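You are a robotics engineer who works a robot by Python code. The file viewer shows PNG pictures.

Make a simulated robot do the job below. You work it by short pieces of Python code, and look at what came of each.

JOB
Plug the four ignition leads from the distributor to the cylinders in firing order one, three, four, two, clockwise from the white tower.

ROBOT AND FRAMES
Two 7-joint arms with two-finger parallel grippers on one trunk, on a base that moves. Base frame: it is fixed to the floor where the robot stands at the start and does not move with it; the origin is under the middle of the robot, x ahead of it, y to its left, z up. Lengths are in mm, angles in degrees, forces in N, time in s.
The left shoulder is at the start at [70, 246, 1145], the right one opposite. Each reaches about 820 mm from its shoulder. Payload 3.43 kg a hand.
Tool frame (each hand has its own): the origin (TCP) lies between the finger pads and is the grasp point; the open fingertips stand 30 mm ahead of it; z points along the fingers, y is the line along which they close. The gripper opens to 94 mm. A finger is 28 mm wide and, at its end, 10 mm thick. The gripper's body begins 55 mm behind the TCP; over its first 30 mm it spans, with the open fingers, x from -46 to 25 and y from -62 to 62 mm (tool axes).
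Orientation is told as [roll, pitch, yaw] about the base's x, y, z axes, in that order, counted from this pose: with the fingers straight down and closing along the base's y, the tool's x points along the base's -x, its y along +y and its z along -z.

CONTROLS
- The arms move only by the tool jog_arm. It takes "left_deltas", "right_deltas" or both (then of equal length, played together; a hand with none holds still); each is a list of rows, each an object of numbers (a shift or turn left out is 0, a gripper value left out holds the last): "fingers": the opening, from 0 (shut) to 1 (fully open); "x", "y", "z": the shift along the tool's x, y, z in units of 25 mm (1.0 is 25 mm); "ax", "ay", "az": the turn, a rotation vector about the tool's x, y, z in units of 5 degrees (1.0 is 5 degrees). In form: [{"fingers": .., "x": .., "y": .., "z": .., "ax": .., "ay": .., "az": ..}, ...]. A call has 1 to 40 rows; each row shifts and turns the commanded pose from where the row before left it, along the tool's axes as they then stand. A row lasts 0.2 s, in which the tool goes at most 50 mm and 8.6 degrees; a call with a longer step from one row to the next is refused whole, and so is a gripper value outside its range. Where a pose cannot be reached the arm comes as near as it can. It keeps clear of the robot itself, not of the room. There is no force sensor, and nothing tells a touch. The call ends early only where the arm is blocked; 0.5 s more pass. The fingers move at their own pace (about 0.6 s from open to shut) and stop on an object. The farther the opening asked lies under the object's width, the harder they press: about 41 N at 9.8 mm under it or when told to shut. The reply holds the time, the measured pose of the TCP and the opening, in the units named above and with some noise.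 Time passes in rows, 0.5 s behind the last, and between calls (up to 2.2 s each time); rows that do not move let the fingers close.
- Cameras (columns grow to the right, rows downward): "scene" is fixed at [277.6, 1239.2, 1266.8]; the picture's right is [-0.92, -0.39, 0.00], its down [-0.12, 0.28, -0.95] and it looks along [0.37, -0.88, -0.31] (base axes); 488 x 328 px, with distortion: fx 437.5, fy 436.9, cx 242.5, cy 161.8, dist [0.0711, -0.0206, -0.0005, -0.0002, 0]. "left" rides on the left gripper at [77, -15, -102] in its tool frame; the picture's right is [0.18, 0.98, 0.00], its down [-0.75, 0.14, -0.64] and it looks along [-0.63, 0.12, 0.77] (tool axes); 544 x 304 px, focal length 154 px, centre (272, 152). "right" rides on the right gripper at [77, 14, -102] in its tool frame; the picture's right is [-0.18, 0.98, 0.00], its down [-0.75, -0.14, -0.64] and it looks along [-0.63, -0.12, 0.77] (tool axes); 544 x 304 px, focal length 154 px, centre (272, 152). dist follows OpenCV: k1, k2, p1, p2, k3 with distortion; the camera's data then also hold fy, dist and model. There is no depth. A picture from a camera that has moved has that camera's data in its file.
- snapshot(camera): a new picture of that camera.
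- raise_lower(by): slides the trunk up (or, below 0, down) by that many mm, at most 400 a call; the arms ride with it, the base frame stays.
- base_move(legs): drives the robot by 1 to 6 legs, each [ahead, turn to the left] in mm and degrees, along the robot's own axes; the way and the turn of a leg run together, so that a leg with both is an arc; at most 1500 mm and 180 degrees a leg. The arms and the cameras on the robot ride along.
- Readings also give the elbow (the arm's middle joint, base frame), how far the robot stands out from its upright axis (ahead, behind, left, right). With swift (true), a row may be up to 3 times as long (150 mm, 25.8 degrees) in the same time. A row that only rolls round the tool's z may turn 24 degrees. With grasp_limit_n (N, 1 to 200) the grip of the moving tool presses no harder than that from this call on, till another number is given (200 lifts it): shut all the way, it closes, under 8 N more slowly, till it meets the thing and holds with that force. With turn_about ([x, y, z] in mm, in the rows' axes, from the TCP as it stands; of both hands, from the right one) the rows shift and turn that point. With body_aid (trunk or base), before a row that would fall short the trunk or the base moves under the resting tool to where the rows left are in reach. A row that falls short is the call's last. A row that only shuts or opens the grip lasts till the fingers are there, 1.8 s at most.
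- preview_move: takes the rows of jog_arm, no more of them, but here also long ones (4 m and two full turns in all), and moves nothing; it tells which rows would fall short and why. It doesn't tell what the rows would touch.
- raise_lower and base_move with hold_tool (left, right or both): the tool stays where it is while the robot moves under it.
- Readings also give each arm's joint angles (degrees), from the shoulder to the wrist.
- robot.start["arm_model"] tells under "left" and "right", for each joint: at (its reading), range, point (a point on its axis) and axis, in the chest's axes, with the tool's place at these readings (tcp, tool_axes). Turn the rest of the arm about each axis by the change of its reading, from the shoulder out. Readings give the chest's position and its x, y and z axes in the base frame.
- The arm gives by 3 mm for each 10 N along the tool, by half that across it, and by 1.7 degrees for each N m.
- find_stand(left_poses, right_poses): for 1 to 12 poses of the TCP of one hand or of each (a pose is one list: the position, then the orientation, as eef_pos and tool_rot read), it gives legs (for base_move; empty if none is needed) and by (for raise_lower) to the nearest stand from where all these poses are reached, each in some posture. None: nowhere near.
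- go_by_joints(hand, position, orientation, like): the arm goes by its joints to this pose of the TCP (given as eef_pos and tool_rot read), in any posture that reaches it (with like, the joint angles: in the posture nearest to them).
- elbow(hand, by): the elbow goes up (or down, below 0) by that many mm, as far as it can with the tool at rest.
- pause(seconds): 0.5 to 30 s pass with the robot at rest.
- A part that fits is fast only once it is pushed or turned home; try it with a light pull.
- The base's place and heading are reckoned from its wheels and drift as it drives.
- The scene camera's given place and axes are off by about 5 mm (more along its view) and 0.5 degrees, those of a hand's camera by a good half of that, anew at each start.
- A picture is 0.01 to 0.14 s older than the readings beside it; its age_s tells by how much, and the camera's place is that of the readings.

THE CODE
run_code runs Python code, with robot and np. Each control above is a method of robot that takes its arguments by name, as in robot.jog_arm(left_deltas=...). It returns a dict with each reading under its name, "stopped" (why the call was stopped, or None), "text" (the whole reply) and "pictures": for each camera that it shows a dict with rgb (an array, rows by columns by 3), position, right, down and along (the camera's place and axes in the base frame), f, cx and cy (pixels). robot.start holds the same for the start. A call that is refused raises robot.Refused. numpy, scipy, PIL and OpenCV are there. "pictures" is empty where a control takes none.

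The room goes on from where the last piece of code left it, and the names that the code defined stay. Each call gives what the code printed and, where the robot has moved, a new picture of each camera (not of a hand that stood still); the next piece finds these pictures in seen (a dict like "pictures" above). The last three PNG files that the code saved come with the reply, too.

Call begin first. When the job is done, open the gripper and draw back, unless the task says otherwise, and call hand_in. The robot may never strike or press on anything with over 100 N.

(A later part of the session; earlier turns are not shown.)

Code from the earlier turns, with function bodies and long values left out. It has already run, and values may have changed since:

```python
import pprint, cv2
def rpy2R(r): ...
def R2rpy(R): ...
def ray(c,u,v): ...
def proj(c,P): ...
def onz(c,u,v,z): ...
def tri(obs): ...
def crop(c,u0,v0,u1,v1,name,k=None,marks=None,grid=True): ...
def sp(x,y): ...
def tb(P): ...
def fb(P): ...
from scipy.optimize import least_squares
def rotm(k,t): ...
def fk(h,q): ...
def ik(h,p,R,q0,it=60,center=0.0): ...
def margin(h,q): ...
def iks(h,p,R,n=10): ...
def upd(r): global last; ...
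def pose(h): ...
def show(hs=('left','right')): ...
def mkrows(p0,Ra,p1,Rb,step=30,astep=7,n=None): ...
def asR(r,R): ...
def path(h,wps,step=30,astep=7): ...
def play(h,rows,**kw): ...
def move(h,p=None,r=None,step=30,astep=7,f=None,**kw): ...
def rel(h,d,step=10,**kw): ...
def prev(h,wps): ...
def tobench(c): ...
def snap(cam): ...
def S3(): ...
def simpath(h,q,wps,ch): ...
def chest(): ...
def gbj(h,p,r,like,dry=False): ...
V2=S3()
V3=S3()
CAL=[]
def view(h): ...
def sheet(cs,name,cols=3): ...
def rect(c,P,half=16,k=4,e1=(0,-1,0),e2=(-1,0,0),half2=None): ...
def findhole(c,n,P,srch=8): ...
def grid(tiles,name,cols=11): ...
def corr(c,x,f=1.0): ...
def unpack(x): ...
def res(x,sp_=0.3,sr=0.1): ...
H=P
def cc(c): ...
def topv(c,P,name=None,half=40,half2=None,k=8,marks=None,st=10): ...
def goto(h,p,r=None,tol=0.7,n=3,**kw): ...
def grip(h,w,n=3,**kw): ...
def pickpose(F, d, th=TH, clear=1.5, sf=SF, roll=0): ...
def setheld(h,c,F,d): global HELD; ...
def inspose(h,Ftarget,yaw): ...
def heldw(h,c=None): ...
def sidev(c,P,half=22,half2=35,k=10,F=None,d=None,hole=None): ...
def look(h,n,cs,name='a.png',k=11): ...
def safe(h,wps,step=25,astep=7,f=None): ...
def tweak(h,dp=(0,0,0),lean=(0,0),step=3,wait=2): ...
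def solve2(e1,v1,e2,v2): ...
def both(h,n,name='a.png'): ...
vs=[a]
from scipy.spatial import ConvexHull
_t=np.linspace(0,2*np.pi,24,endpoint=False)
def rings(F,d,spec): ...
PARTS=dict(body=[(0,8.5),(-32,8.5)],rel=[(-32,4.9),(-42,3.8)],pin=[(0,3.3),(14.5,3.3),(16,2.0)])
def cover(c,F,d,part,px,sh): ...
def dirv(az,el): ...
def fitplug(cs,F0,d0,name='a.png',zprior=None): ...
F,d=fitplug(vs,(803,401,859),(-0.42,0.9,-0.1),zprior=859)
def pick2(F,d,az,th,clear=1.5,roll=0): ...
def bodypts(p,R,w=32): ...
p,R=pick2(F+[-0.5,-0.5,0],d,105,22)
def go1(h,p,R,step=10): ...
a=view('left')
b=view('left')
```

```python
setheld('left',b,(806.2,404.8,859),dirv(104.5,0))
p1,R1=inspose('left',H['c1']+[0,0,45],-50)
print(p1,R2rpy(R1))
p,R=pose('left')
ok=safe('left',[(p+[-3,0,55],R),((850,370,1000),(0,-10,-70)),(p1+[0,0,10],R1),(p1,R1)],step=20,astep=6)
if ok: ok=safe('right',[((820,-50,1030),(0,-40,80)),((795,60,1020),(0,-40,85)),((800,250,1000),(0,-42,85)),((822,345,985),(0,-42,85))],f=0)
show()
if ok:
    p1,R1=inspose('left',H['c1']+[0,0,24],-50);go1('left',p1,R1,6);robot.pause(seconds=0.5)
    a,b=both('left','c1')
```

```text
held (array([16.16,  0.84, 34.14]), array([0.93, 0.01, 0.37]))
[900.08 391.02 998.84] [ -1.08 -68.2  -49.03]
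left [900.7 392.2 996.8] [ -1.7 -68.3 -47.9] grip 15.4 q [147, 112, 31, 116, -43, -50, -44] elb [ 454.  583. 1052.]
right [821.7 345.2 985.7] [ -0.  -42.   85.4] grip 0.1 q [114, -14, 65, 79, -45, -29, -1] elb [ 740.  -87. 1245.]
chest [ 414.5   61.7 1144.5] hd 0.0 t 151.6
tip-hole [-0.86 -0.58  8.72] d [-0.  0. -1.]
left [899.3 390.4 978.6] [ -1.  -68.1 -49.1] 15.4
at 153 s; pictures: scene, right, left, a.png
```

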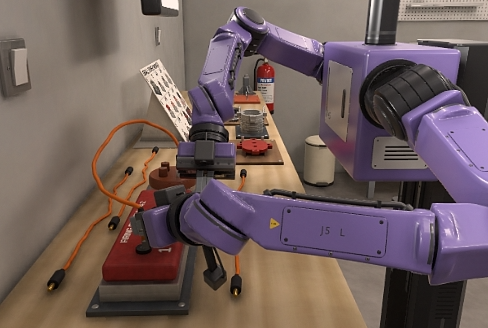

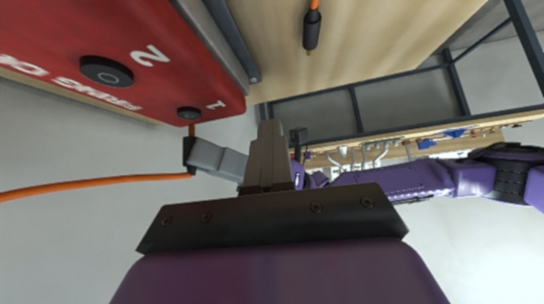

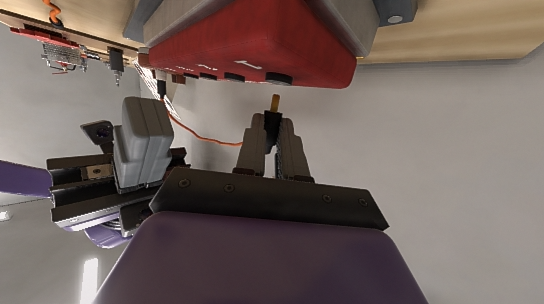

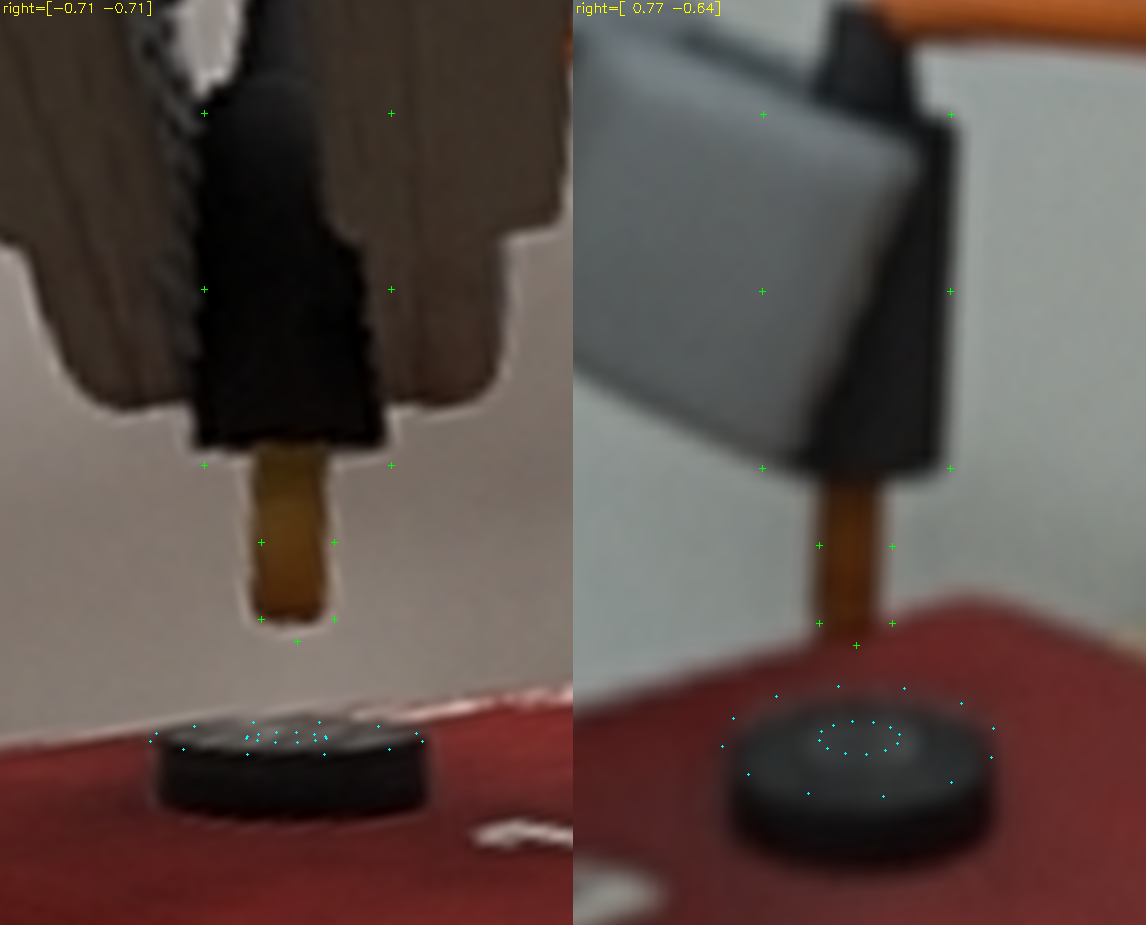

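```python
dl=solve2((-0.71,-0.71),-0.2,(0.77,-0.64),-1.3)
tweak('left',(-dl[0],-dl[1],-7.5),lean=-1.8*np.array([0.77,-0.64]),wait=4)
a,b=both('left','c1')
```

```text
tip-hole [0.67 0.58 1.25] d [ 0.03 -0.02 -1.  ]
left [899.6 392.3 970.3] [  0.5 -69.9 -50.5] 15.4
at 155 s; pictures: scene, left, a.png
```

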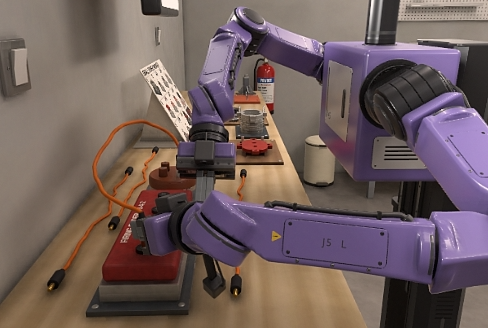

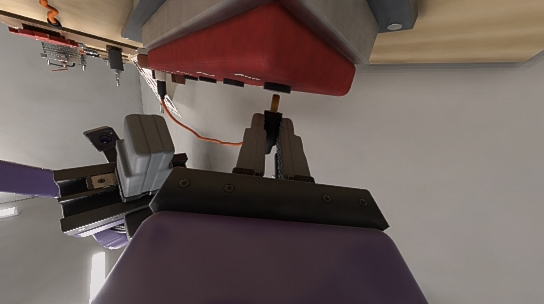

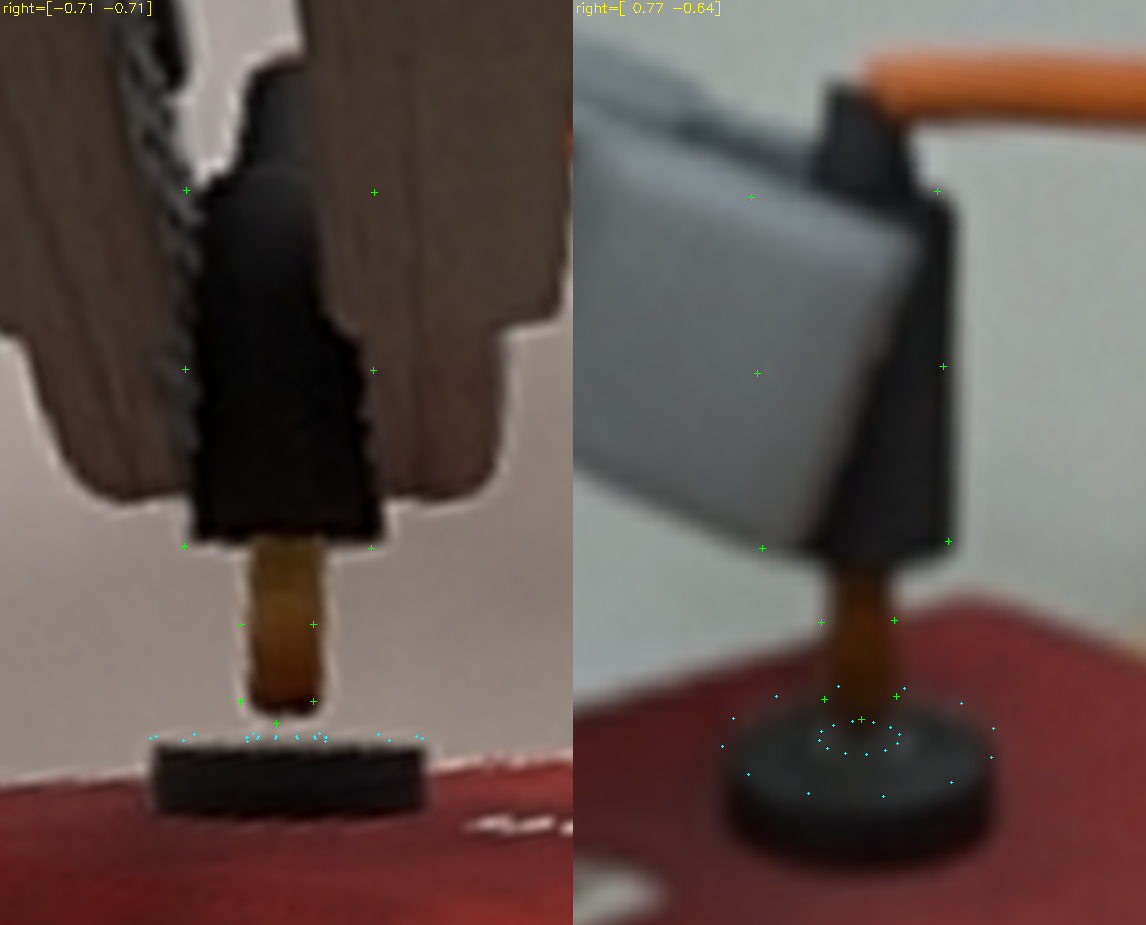

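```python
z0=pose('left')[0][2]
tweak('left',(-0.2,0,-8),step=1.5)
a,b=both('left','c1');print(z0-pose('left')[0][2])
```

```text
tip-hole [ 1.22 -1.61 -4.6 ] d [ 0.03 -0.02 -1.  ]
left [900.  390.3 964.3] [  0.7 -70.2 -50.7] 15.4
6.0
at 157 s; pictures: scene, left, a.png
```

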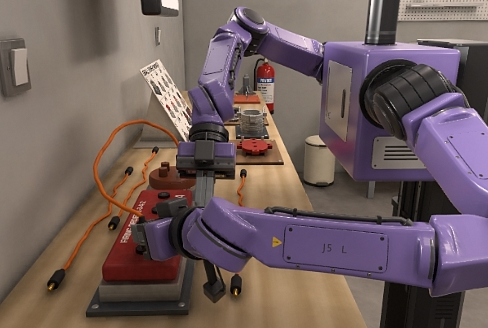

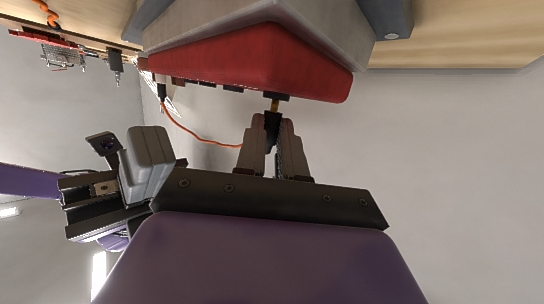

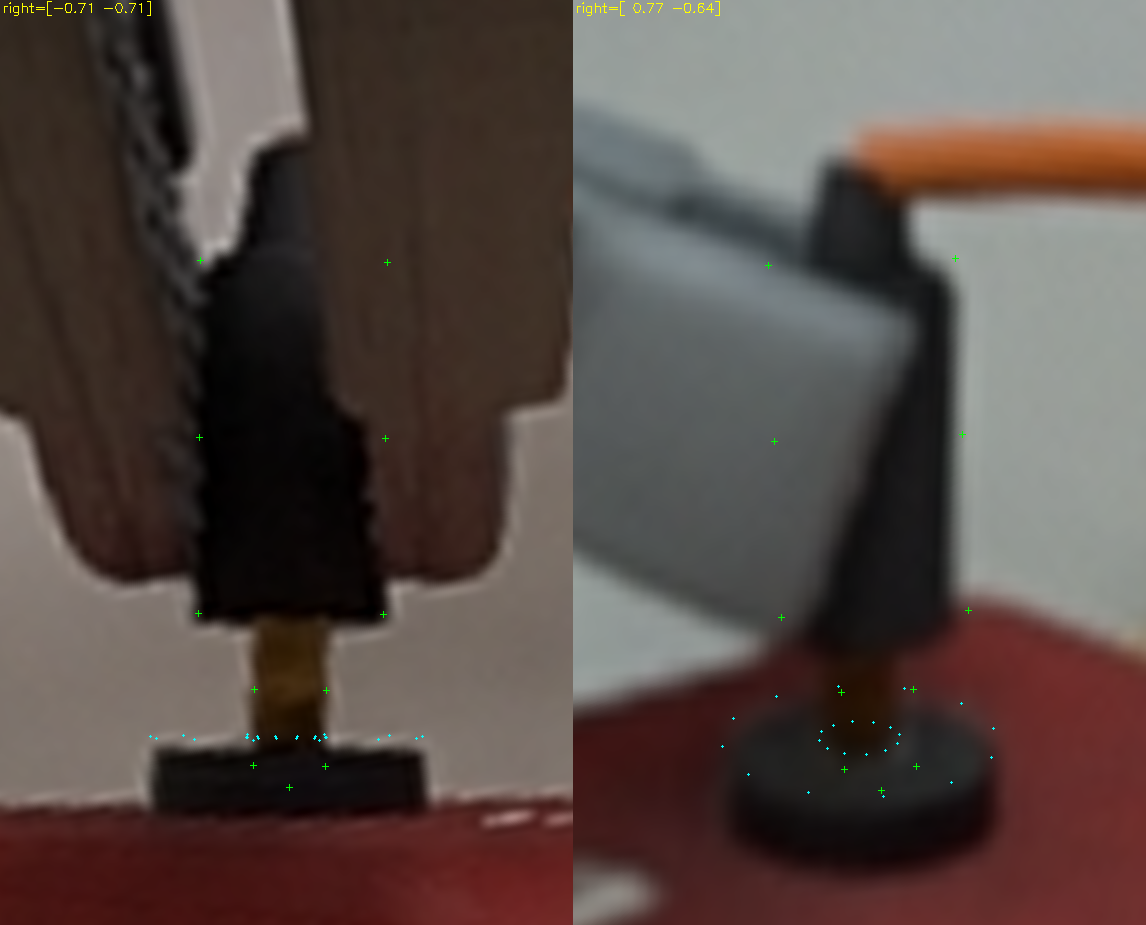

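```python
def push(h,steps):
    for s_ in steps:
        r=tweak(h,(0,0,-s_),step=1.5,wait=1);p,R=pose(h);print(s_,p.round(1),R2rpy(R).round(1))
        if r.get('stopped'):break
push('left',[6,6,4,2])
a,b=both('left','c1')
```

```text
6 [899.  391.3 957.4] [  0.7 -70.3 -50.8]
6 [898.8 391.1 956.7] [  1.4 -70.8 -51.2]
4 [899.1 390.9 951.6] [  1.1 -70.8 -51.2]
2 [899.1 390.9 951.6] [  1.4 -70.9 -51.6]
tip-hole [  0.78  -1.38 -16.96] d [ 0.04 -0.03 -1.  ]
left [899.1 390.9 951.6] [  1.4 -70.9 -51.6] 15.4
at 160 s; pictures: scene, left, a.png
```

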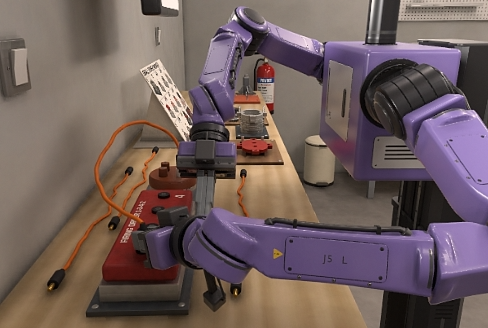

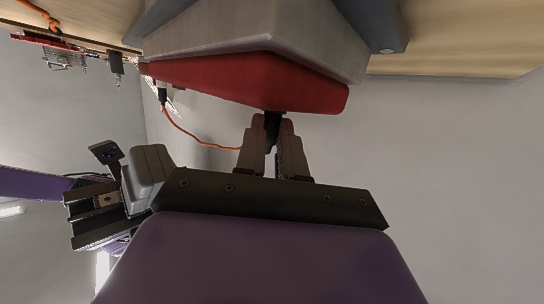

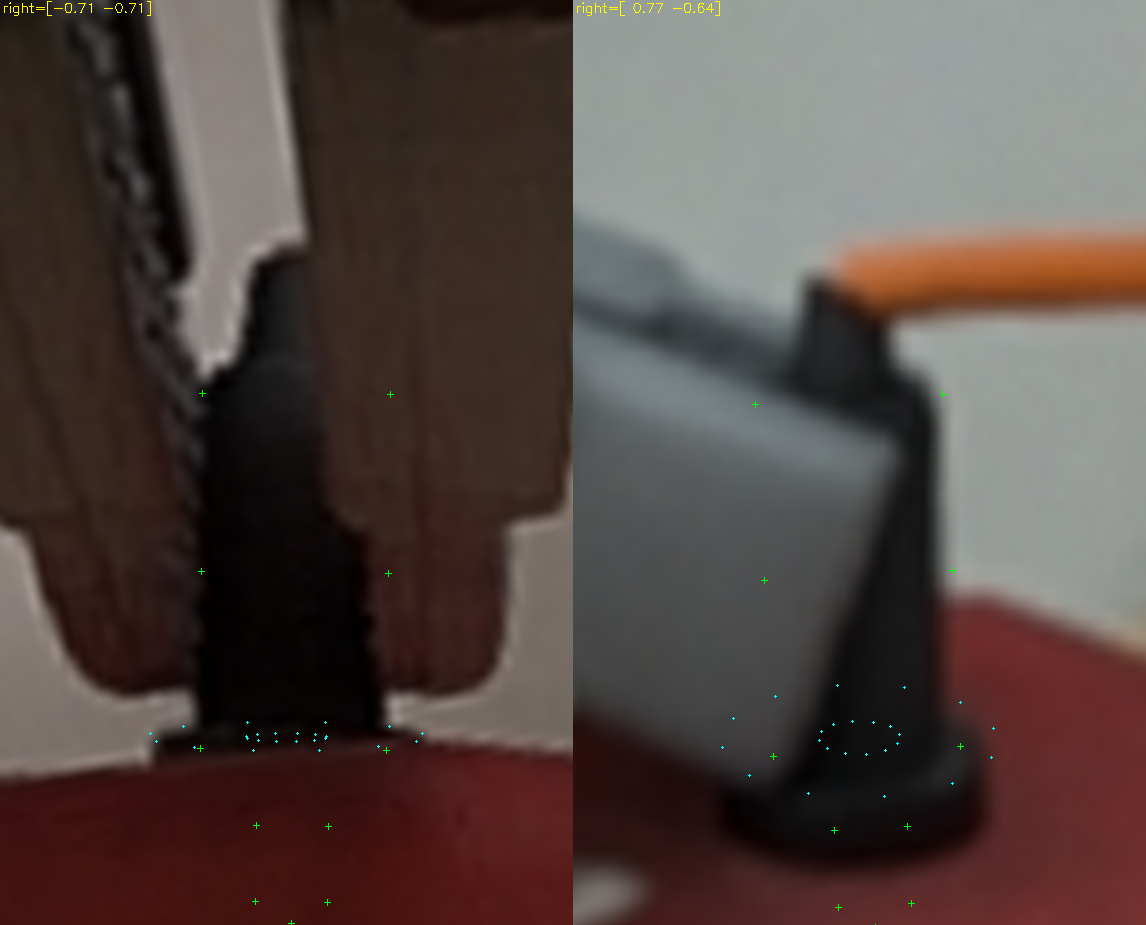

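```python
push('left',[-6.5,-2,1.5])
grip('left',30,4)
play('left',[dict(z=-0.4)]*5+[{}])
a,b=both('left','c1')
```

```text
-6.5 [899.5 390.7 951.8] [  0.5 -70.4 -50.7]
-2 [900.3 391.3 951.4] [  0.3 -70.2 -50.6]
1.5 [900.3 391.3 951.5] [  0.4 -70.1 -50.7]
tip-hole [-29.93  36.15   0.55] d [ 0.03 -0.02 -1.  ]
left [869.  428.1 969.5] [  0.4 -70.1 -50.7] 30.2
at 166 s; pictures: scene, left, a.png
```

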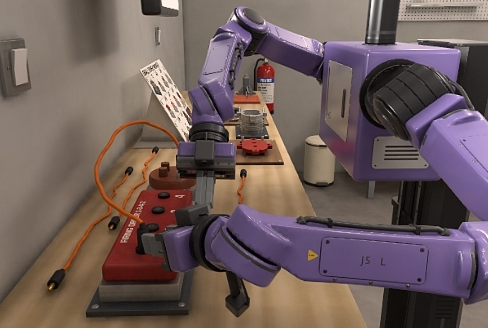

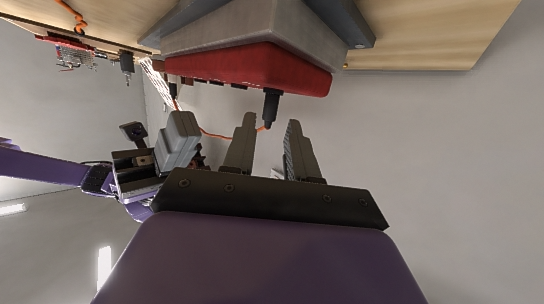

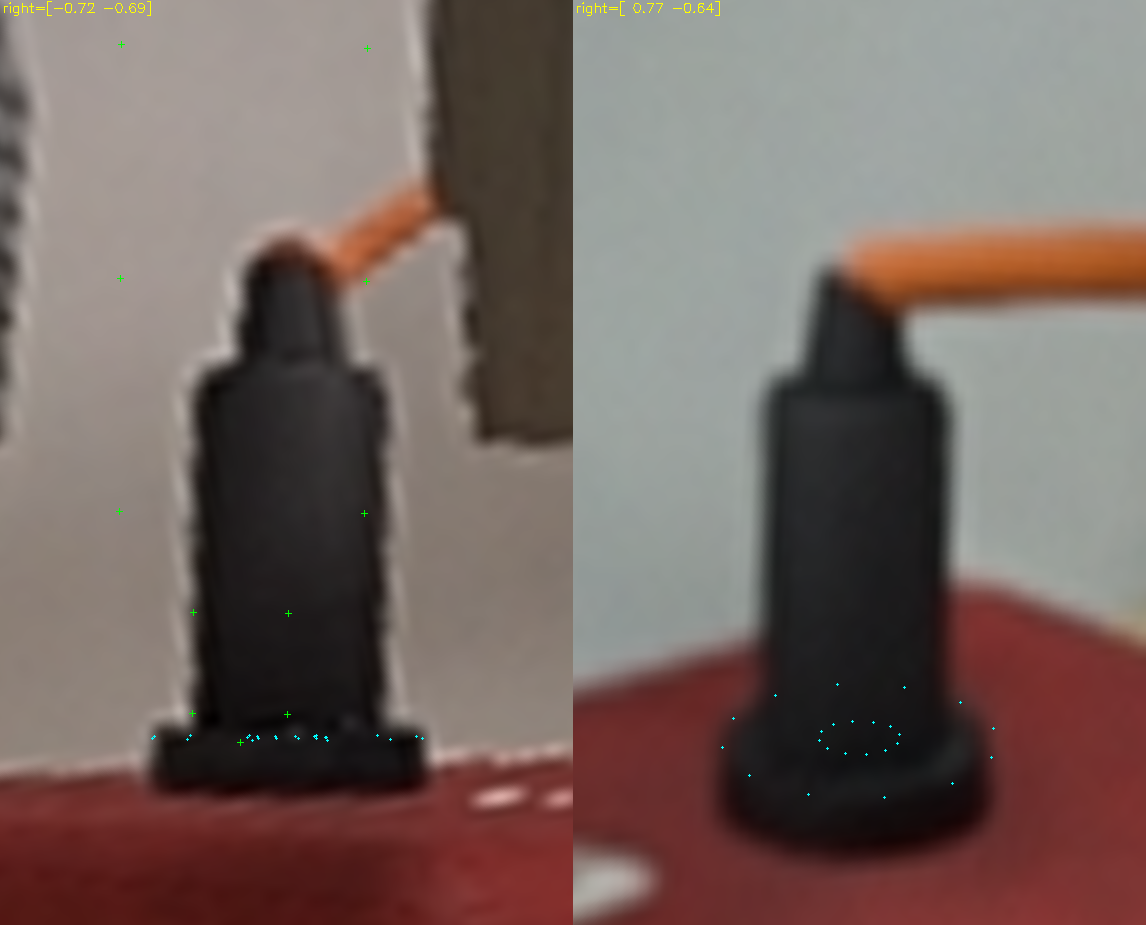

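```python
print('switch',tri([(cc(V2['right']),489,252),(cc(V3['right']),308,168),(cc(V3['left']),296,176),(V3['scene'],20,66)]))
print('switch plate corners',tri([(cc(V2['right']),434.5,232.5),(V3['scene'],31,90)]), tri([(cc(V2['right']),484,230),(V3['scene'],3,98)]))
crop(V3['scene'],0,0,200,130,'a.png')
crop(cc(V2['right']),400,200,544,304,'b.png')
ok=safe('left',[((850,450,1050),(0,-45,-55))])
ok=safe('right',[((800,250,1010),(0,-40,85)),((795,0,1030),(0,-30,85)),((860,-130,1080),(0,0,90))],f=0.35)
show()
```

```text
switch (array([1120.54,  246.04, 1190.76]), [array([-5.9, -1.4]), array([ 1.2, -2.7]), array([-1.1,  4.8]), array([-1.2,  0.5])])
switch plate corners (array([1129.58,  197.14, 1147.71]), [array([-0.9, -1.6]), array([-0.9, -1.6])]) (array([1132.79,  291.25, 1148.69]), [array([-1. , -1.5]), array([-0.9, -1.6])])
left [ 849.6  450.4 1050.1] [ -0.4 -44.9 -54.4] grip 30.2 q [131, 106, 63, 116, -39, -86, -19] elb [ 449.  592. 1097.]
right [ 855.4 -132.7 1080.8] [-0.2 -0.1 89.5] grip 33.1 q [148, 43, 44, 113, -26, -92, -13] elb [ 617. -366. 1326.]
chest [ 414.2   61.2 1144. ] hd 0.0 t 172.6
at 173 s; pictures: scene, right, left, a.png, b.png
```

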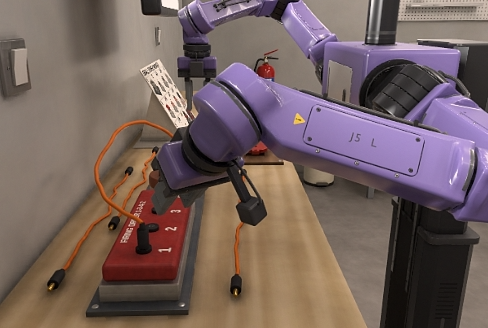

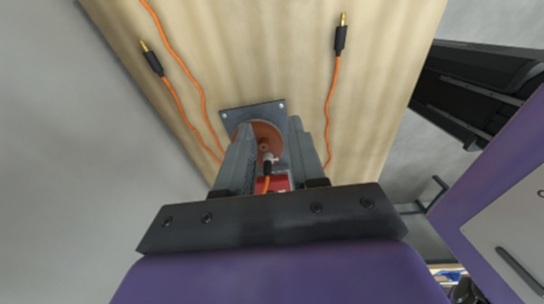

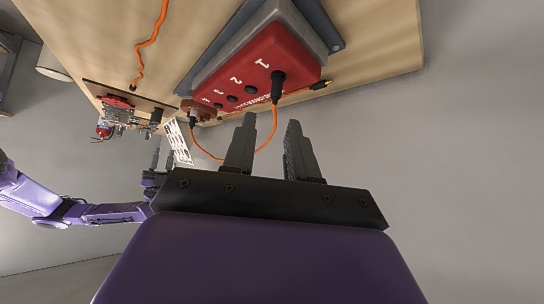

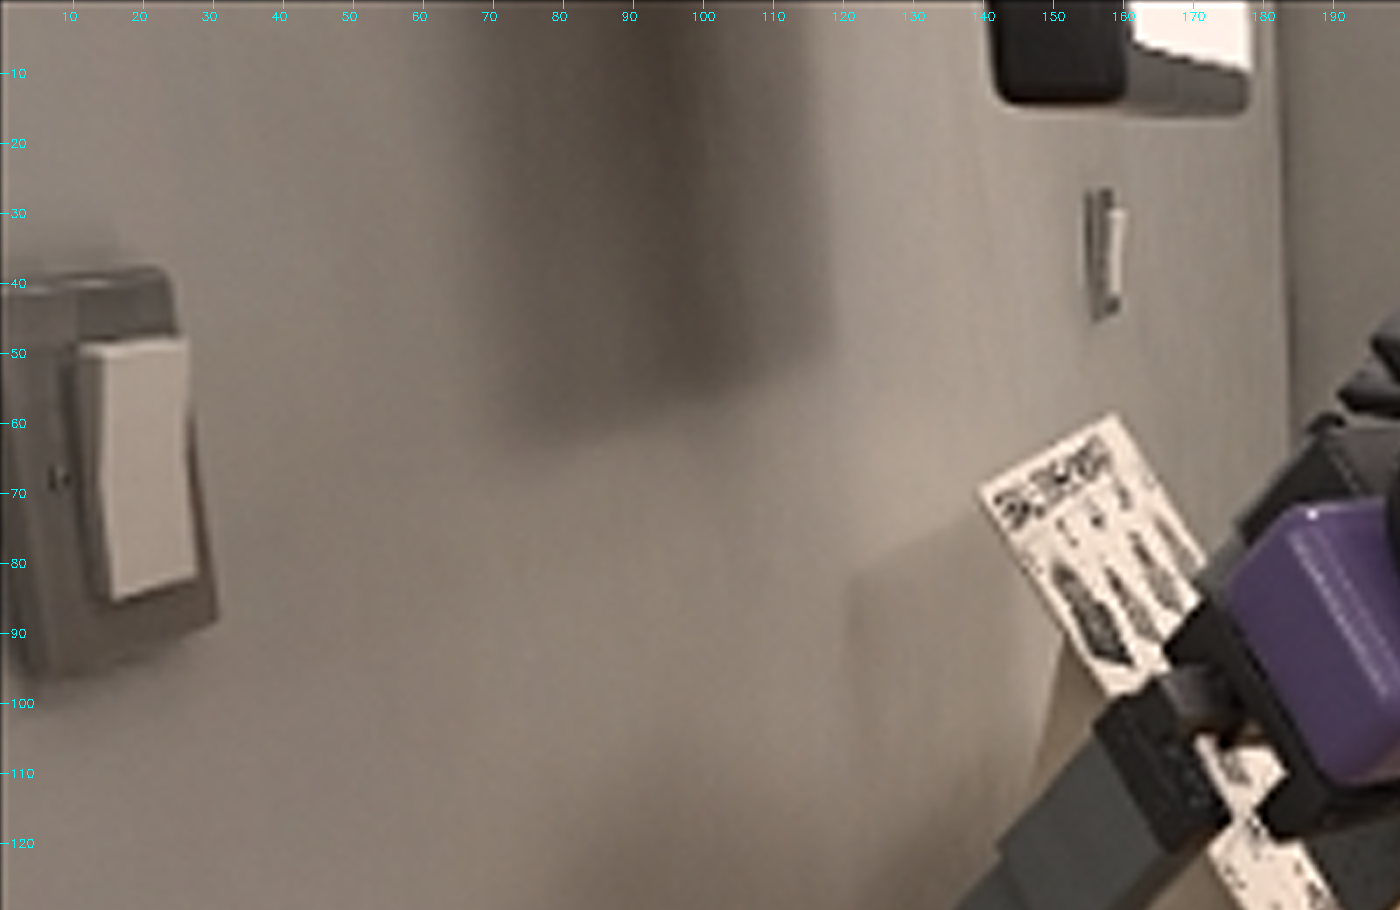

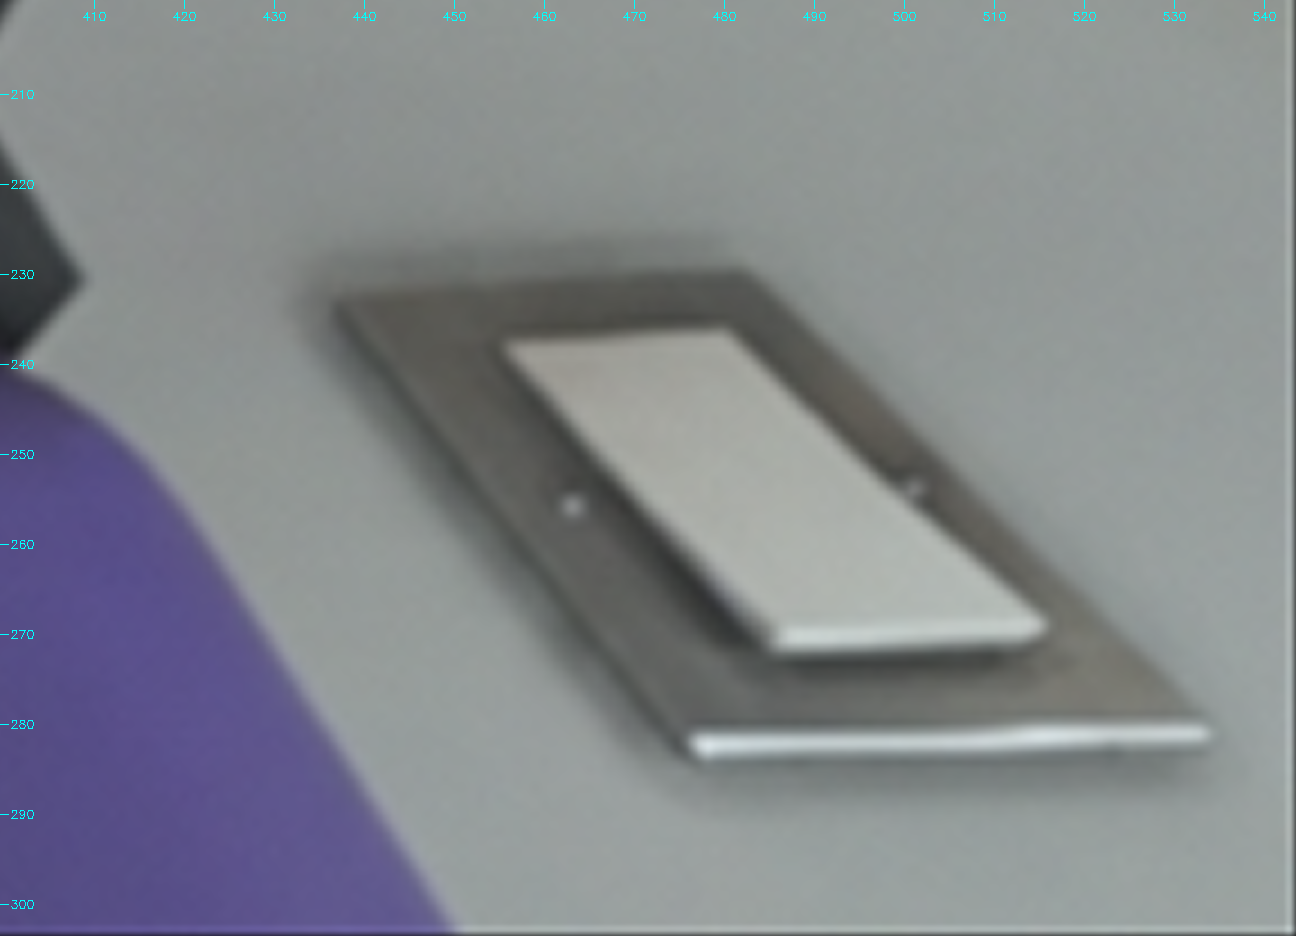

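```python
vs=[view('right')]
p,R=pick2((1063,-212,859),(0,-1),-80,30,roll=0)
print(p,R2rpy(R))
if safe('right',[(p+[-45,0,110],R)]):
    robot.pause(seconds=0.5);vs.append(view('right'))
show(['right'])
F,d=fitplug(vs,(1063,-212,859),(0,-1,0),zprior=859)
crop(view('left'),60,90,200,200,'b.png')
```

```text
[1061.5  -181.51  884.78] [  0.  30. 100.]
right [1017.9 -180.6  995.4] [  0.1  30.1 100. ] grip 33.1 q [123, 17, 40, 76, -44, -97, -27] elb [ 732. -249. 1278.]
chest [ 413.5   61.4 1144.5] hd 0.0 t 174.9
F [1063.56 -214.83  859.24] az,el [-90.93   0.04] shifts [-0.32 -0.07  0.33  1.87]
at 175 s; pictures: scene, right, a.png, b.png
```

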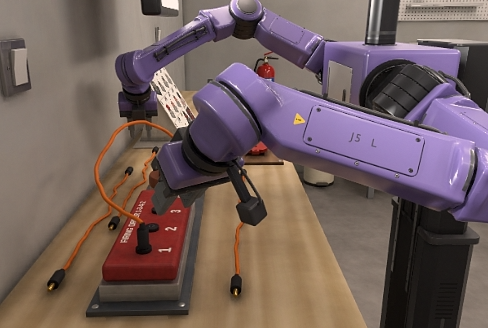

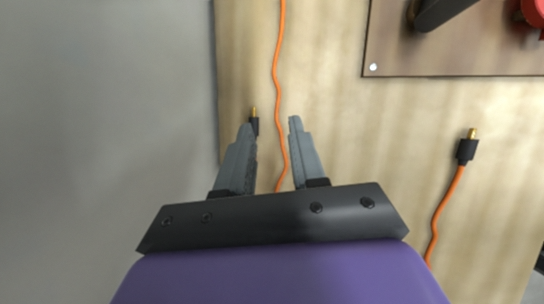

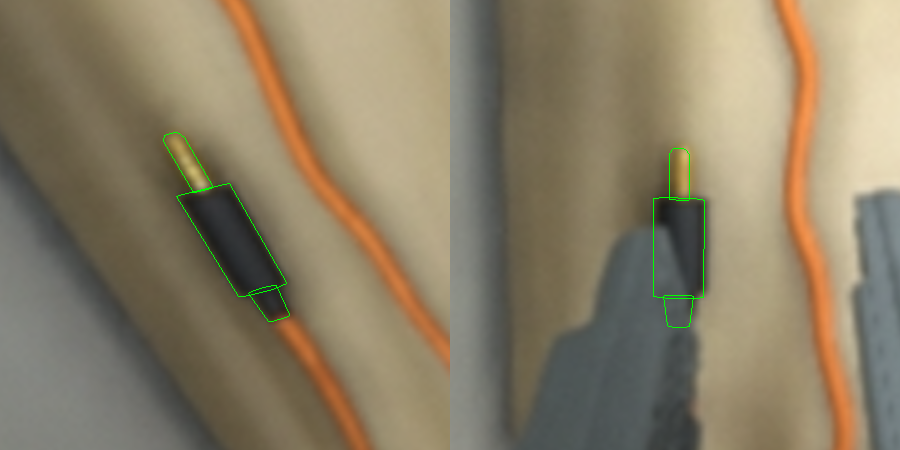

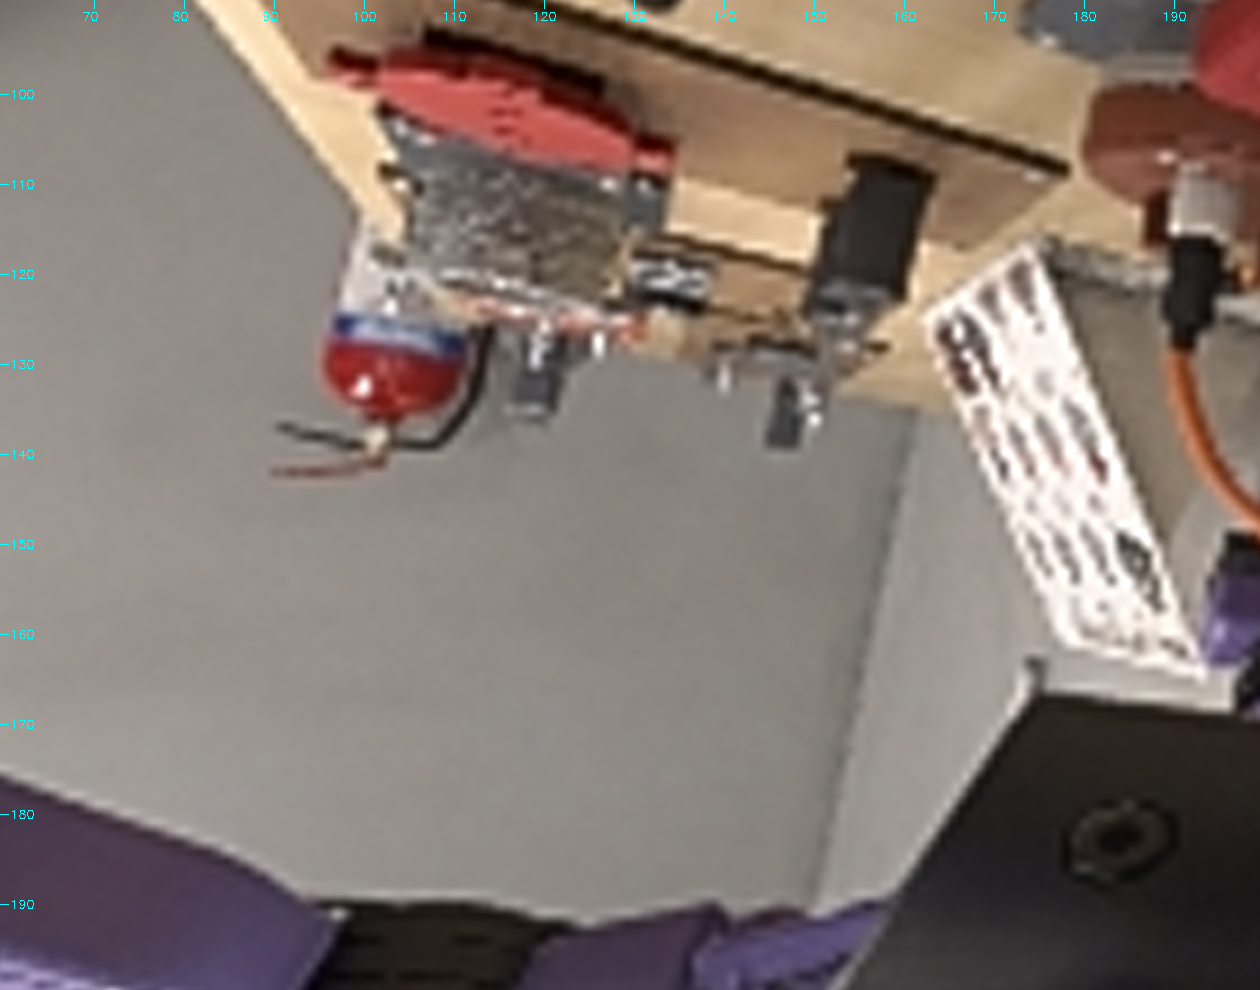

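```python
sc=snap('scene');pp,RR=pose('right');W=pp+RR@[0,0,-190]
def onb(c,u,v,b):
    o,d=ray(c,u,v);return o+d*(b-o[1])/d[1]
print('wrist',W,'edge',onb(sc,115,66,W[1]),'tcp px',proj(sc,pp))
crop(sc,90,20,200,150,'a.png',marks=proj(sc,np.vstack([pp,W,bodypts(pp,RR)])))
```

```text
wrist [1001.64  -86.75 1159.78] edge [1048.39  -86.75 1160.41] tcp px [[140.49 124.2 ]]
at 175 s; pictures: a.png
```

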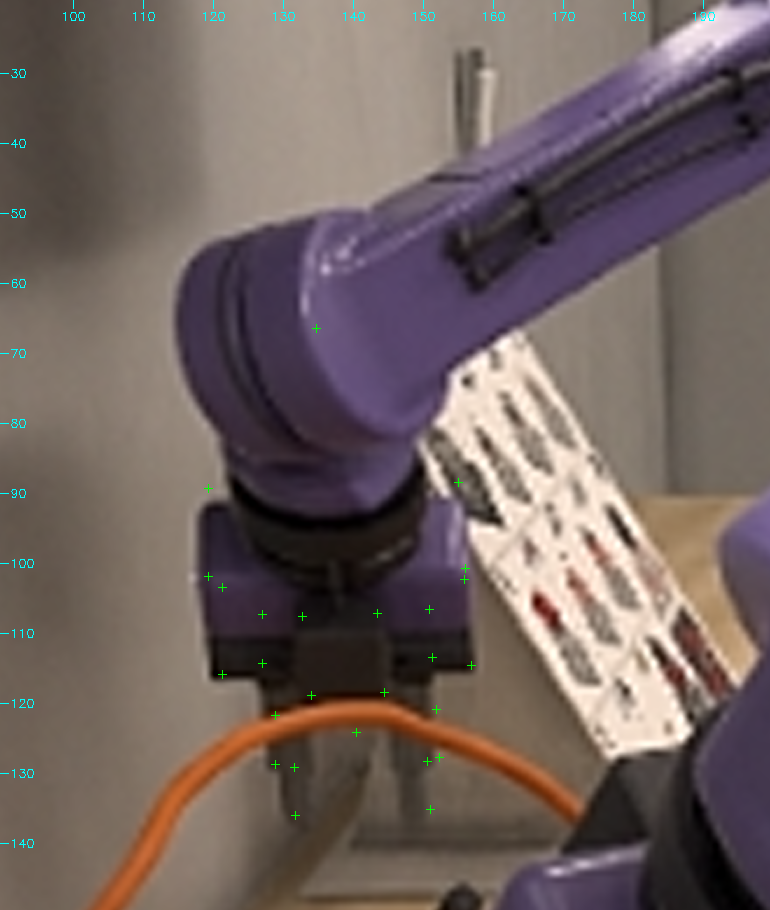

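```python
p,R=pick2(F,d,-86,30)
if safe('right',[(p+[0,0,35],R)],step=20):
    robot.pause(seconds=0.5);a=view('right')
    F,d=fitplug([vs[0],a],F,d,zprior=859)
    topv(cc(a),(1060,-195,859),'b.png',half=60,half2=45,k=8)
show(['right'])
```

```text
F [1062.98 -214.3   859.4 ] az,el [-91.51   1.91] shifts [-0.8  -0.24  0.26  0.76]
right [1063.7 -181.7  917.4] [-0.2 29.7 94.1] grip 33.1 q [106, 9, 39, 54, -44, -95, -30] elb [ 769. -210. 1203.]
chest [ 413.5   61.5 1144.5] hd 0.0 t 177.0
at 177 s; pictures: scene, right, a.png, b.png
```

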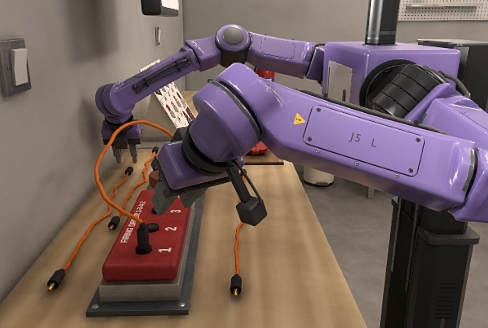

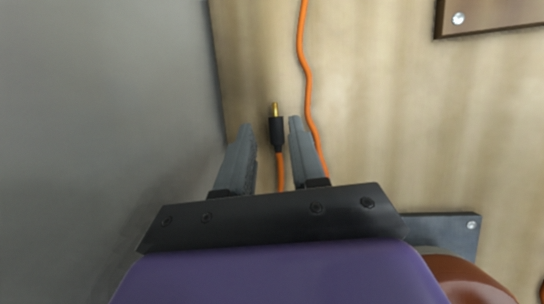

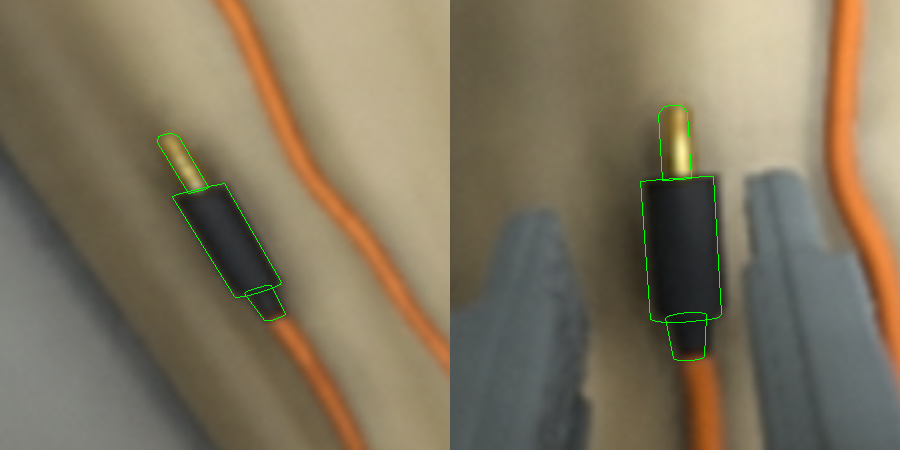

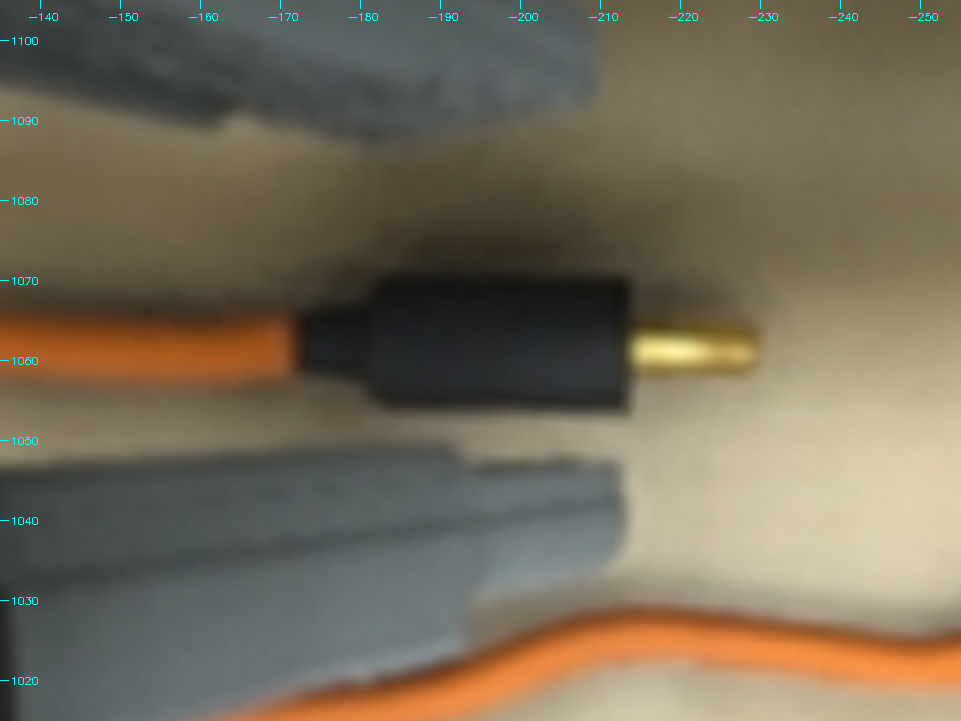

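```python
def grasp(h,p,R,Fc):
    go1(h,p+[0,0,10],R);print('err',pose(h)[0]-p)
    go1(h,p,R,4);print('err',pose(h)[0]-p)
    a=view(h);grip(h,0,4);b=view(h);show([h])
    grid([topv(cc(c),(Fc[0],Fc[1],859),half=45,half2=45,k=7) for c in(a,b)],'a.png',2);return b
p,R=pick2((1062.3,-213.8,859),dirv(-91,0),-87,30)
b=grasp('right',p,R,(1062,-200))
```

```text
err [-1.33 -0.68 10.22]
err [ 1.19 -1.19  0.82]
right [1063.5 -184.3  885.5] [-0.1 30.  92.5] grip 16.4 q [102, 7, 38, 50, -45, -92, -30] elb [ 772. -206. 1183.]
chest [ 413.9   61.5 1144.5] hd 0.0 t 180.9
at 181 s; pictures: scene, right, a.png
```

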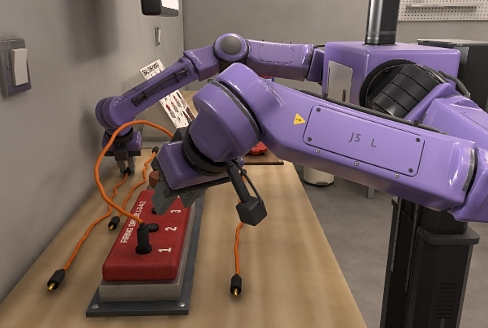

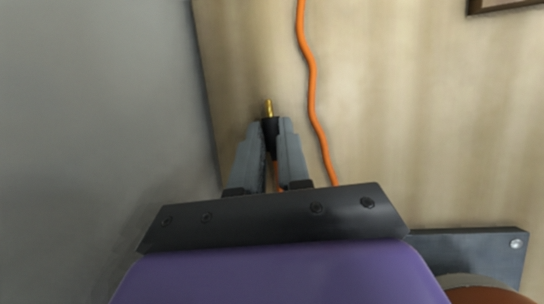

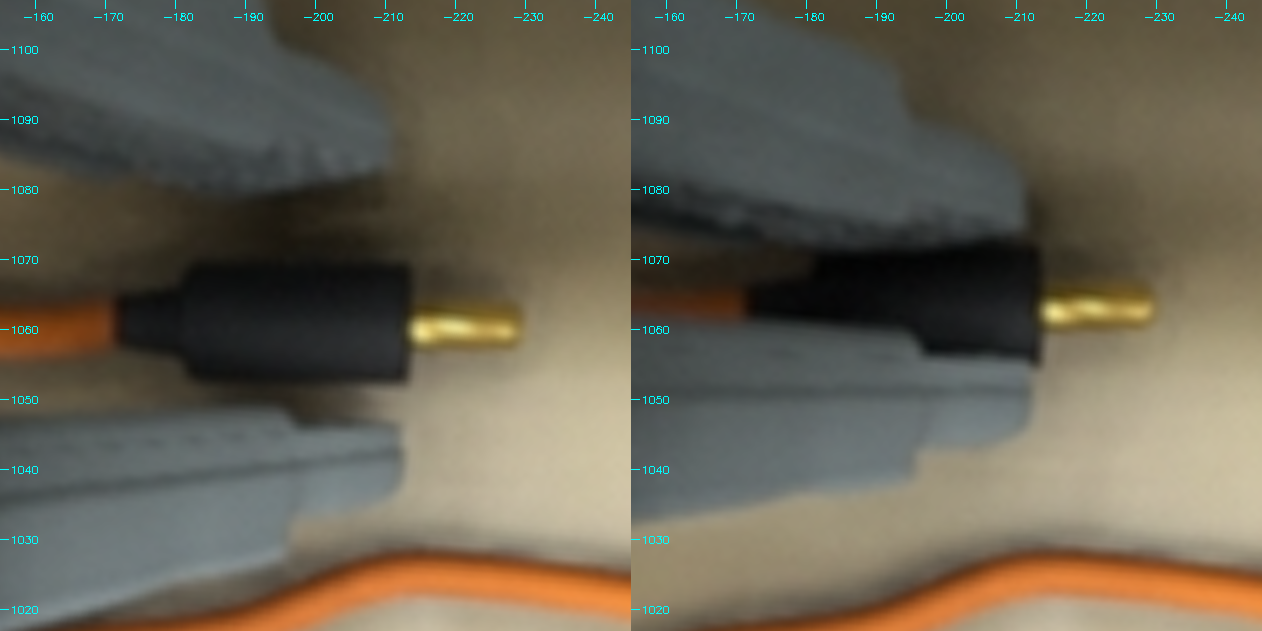

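```python
setheld('right',b,(1063.4,-213.3,860),dirv(-87.8,0))
p1,R1=inspose('right',H['t3']+[0,0,40],88)
p,R=pose('right')
ok=safe('right',[(p+[-8,5,45],R),((1000,-140,1000),(0,0,90)),((950,-80,1020),R1),(p1,R1)],step=20,astep=6)
show()
```

```text
held (array([12.35,  1.39, 36.57]), array([0.87, 0.01, 0.5 ]))
left [ 849.7  450.3 1049.9] [ -0.4 -44.9 -54.4] grip 30.2 q [131, 106, 62, 115, -39, -86, -19] elb [ 453.  593. 1095.]
right [ 934.3  -16.  1009.9] [  0.5 -59.8  87.8] grip 16.4 q [100, 52, 71, 100, -15, -50, -60] elb [ 681. -397. 1169.]
chest [ 414.2   61.5 1143.2] hd 0.0 t 186.3
at 187 s; pictures: scene, right
```

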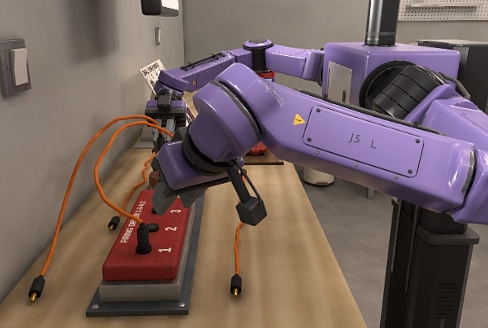

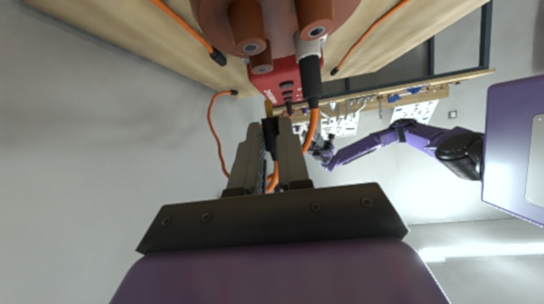

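```python
ok=safe('left',[((810,400,1040),(0,-15,-60)),((785,200,1040),(0,-10,-60)),((785,80,1020),(0,-25,-60)),((805,20,985),(0,-42,-60))],f=0)
if ok:
    p1,R1=inspose('right',H['t3']+[0,0,23],88);go1('right',p1,R1,6);robot.pause(seconds=0.5)
    a,b=both('right','t3')
```

```text
tip-hole [-0.75  1.33  5.59] d [ 0.01  0.   -1.  ]
right [933.9 -12.7 989. ] [ -1.4 -60.2  89. ] 16.4
at 194 s; pictures: scene, right, left, a.png
```

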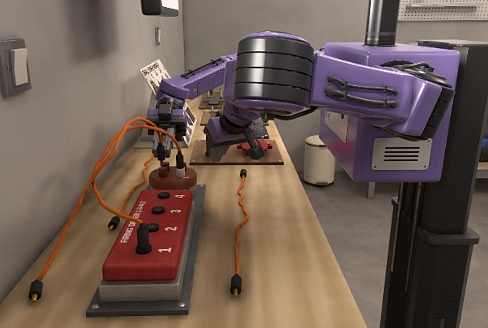

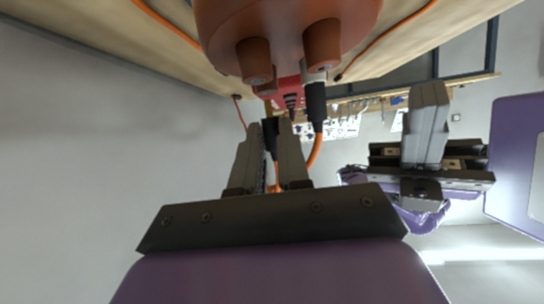

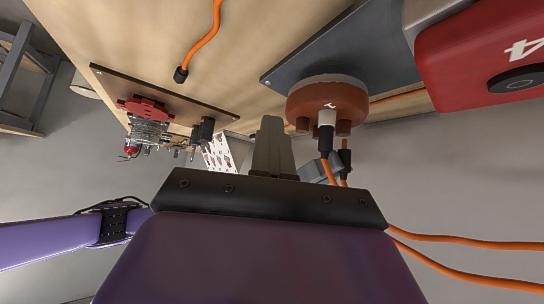

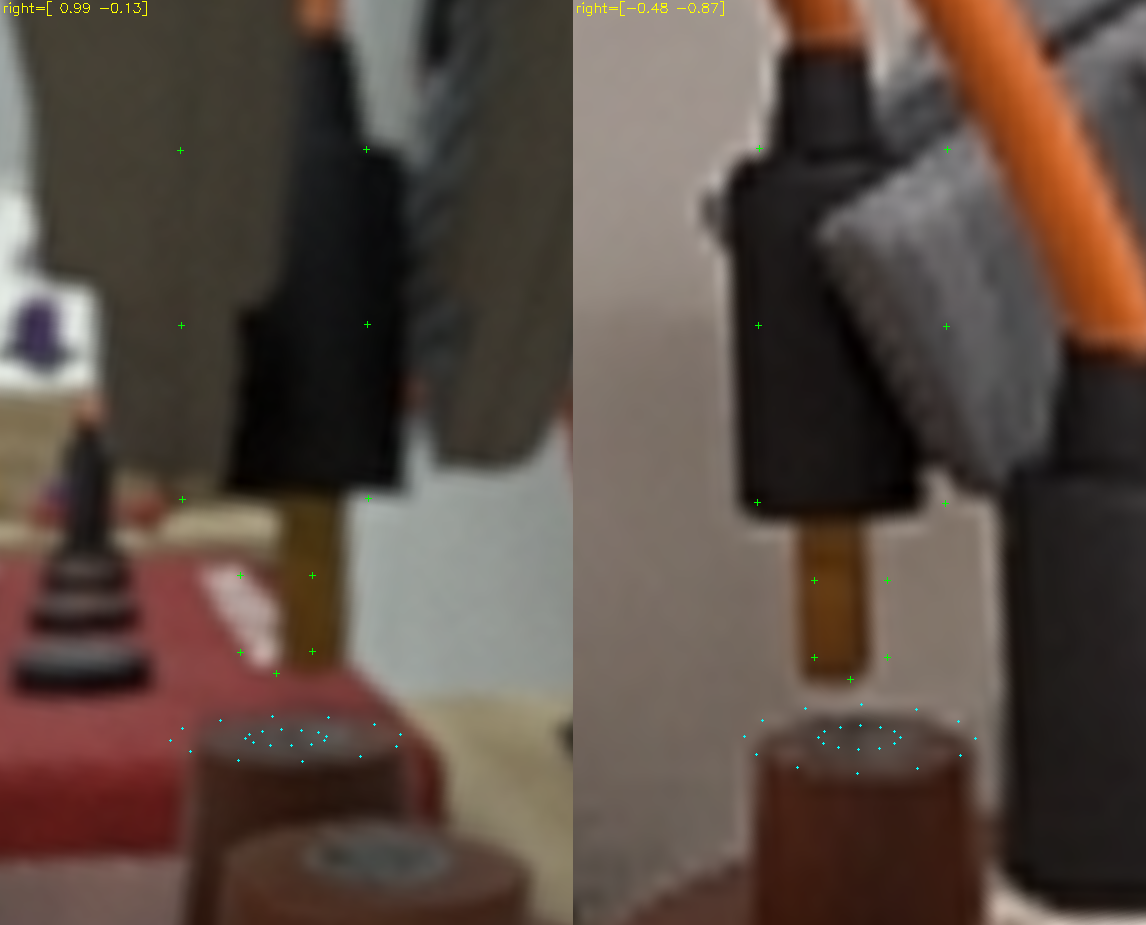

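```python
dl=solve2((0.99,-0.13),1.1,(-0.48,-0.87),-2.6)
tweak('right',(-dl[0],-dl[1],-2.5),lean=(-0.25,-1.8),wait=4)
a,b=both('right','t3')
```

```text
tip-hole [-0.32 -1.33  1.62] d [ 0.01  0.04 -1.  ]
right [934.3 -16.7 984.2] [ -1.3 -62.   88.9] 16.4
at 195 s; pictures: scene, right, a.png
```

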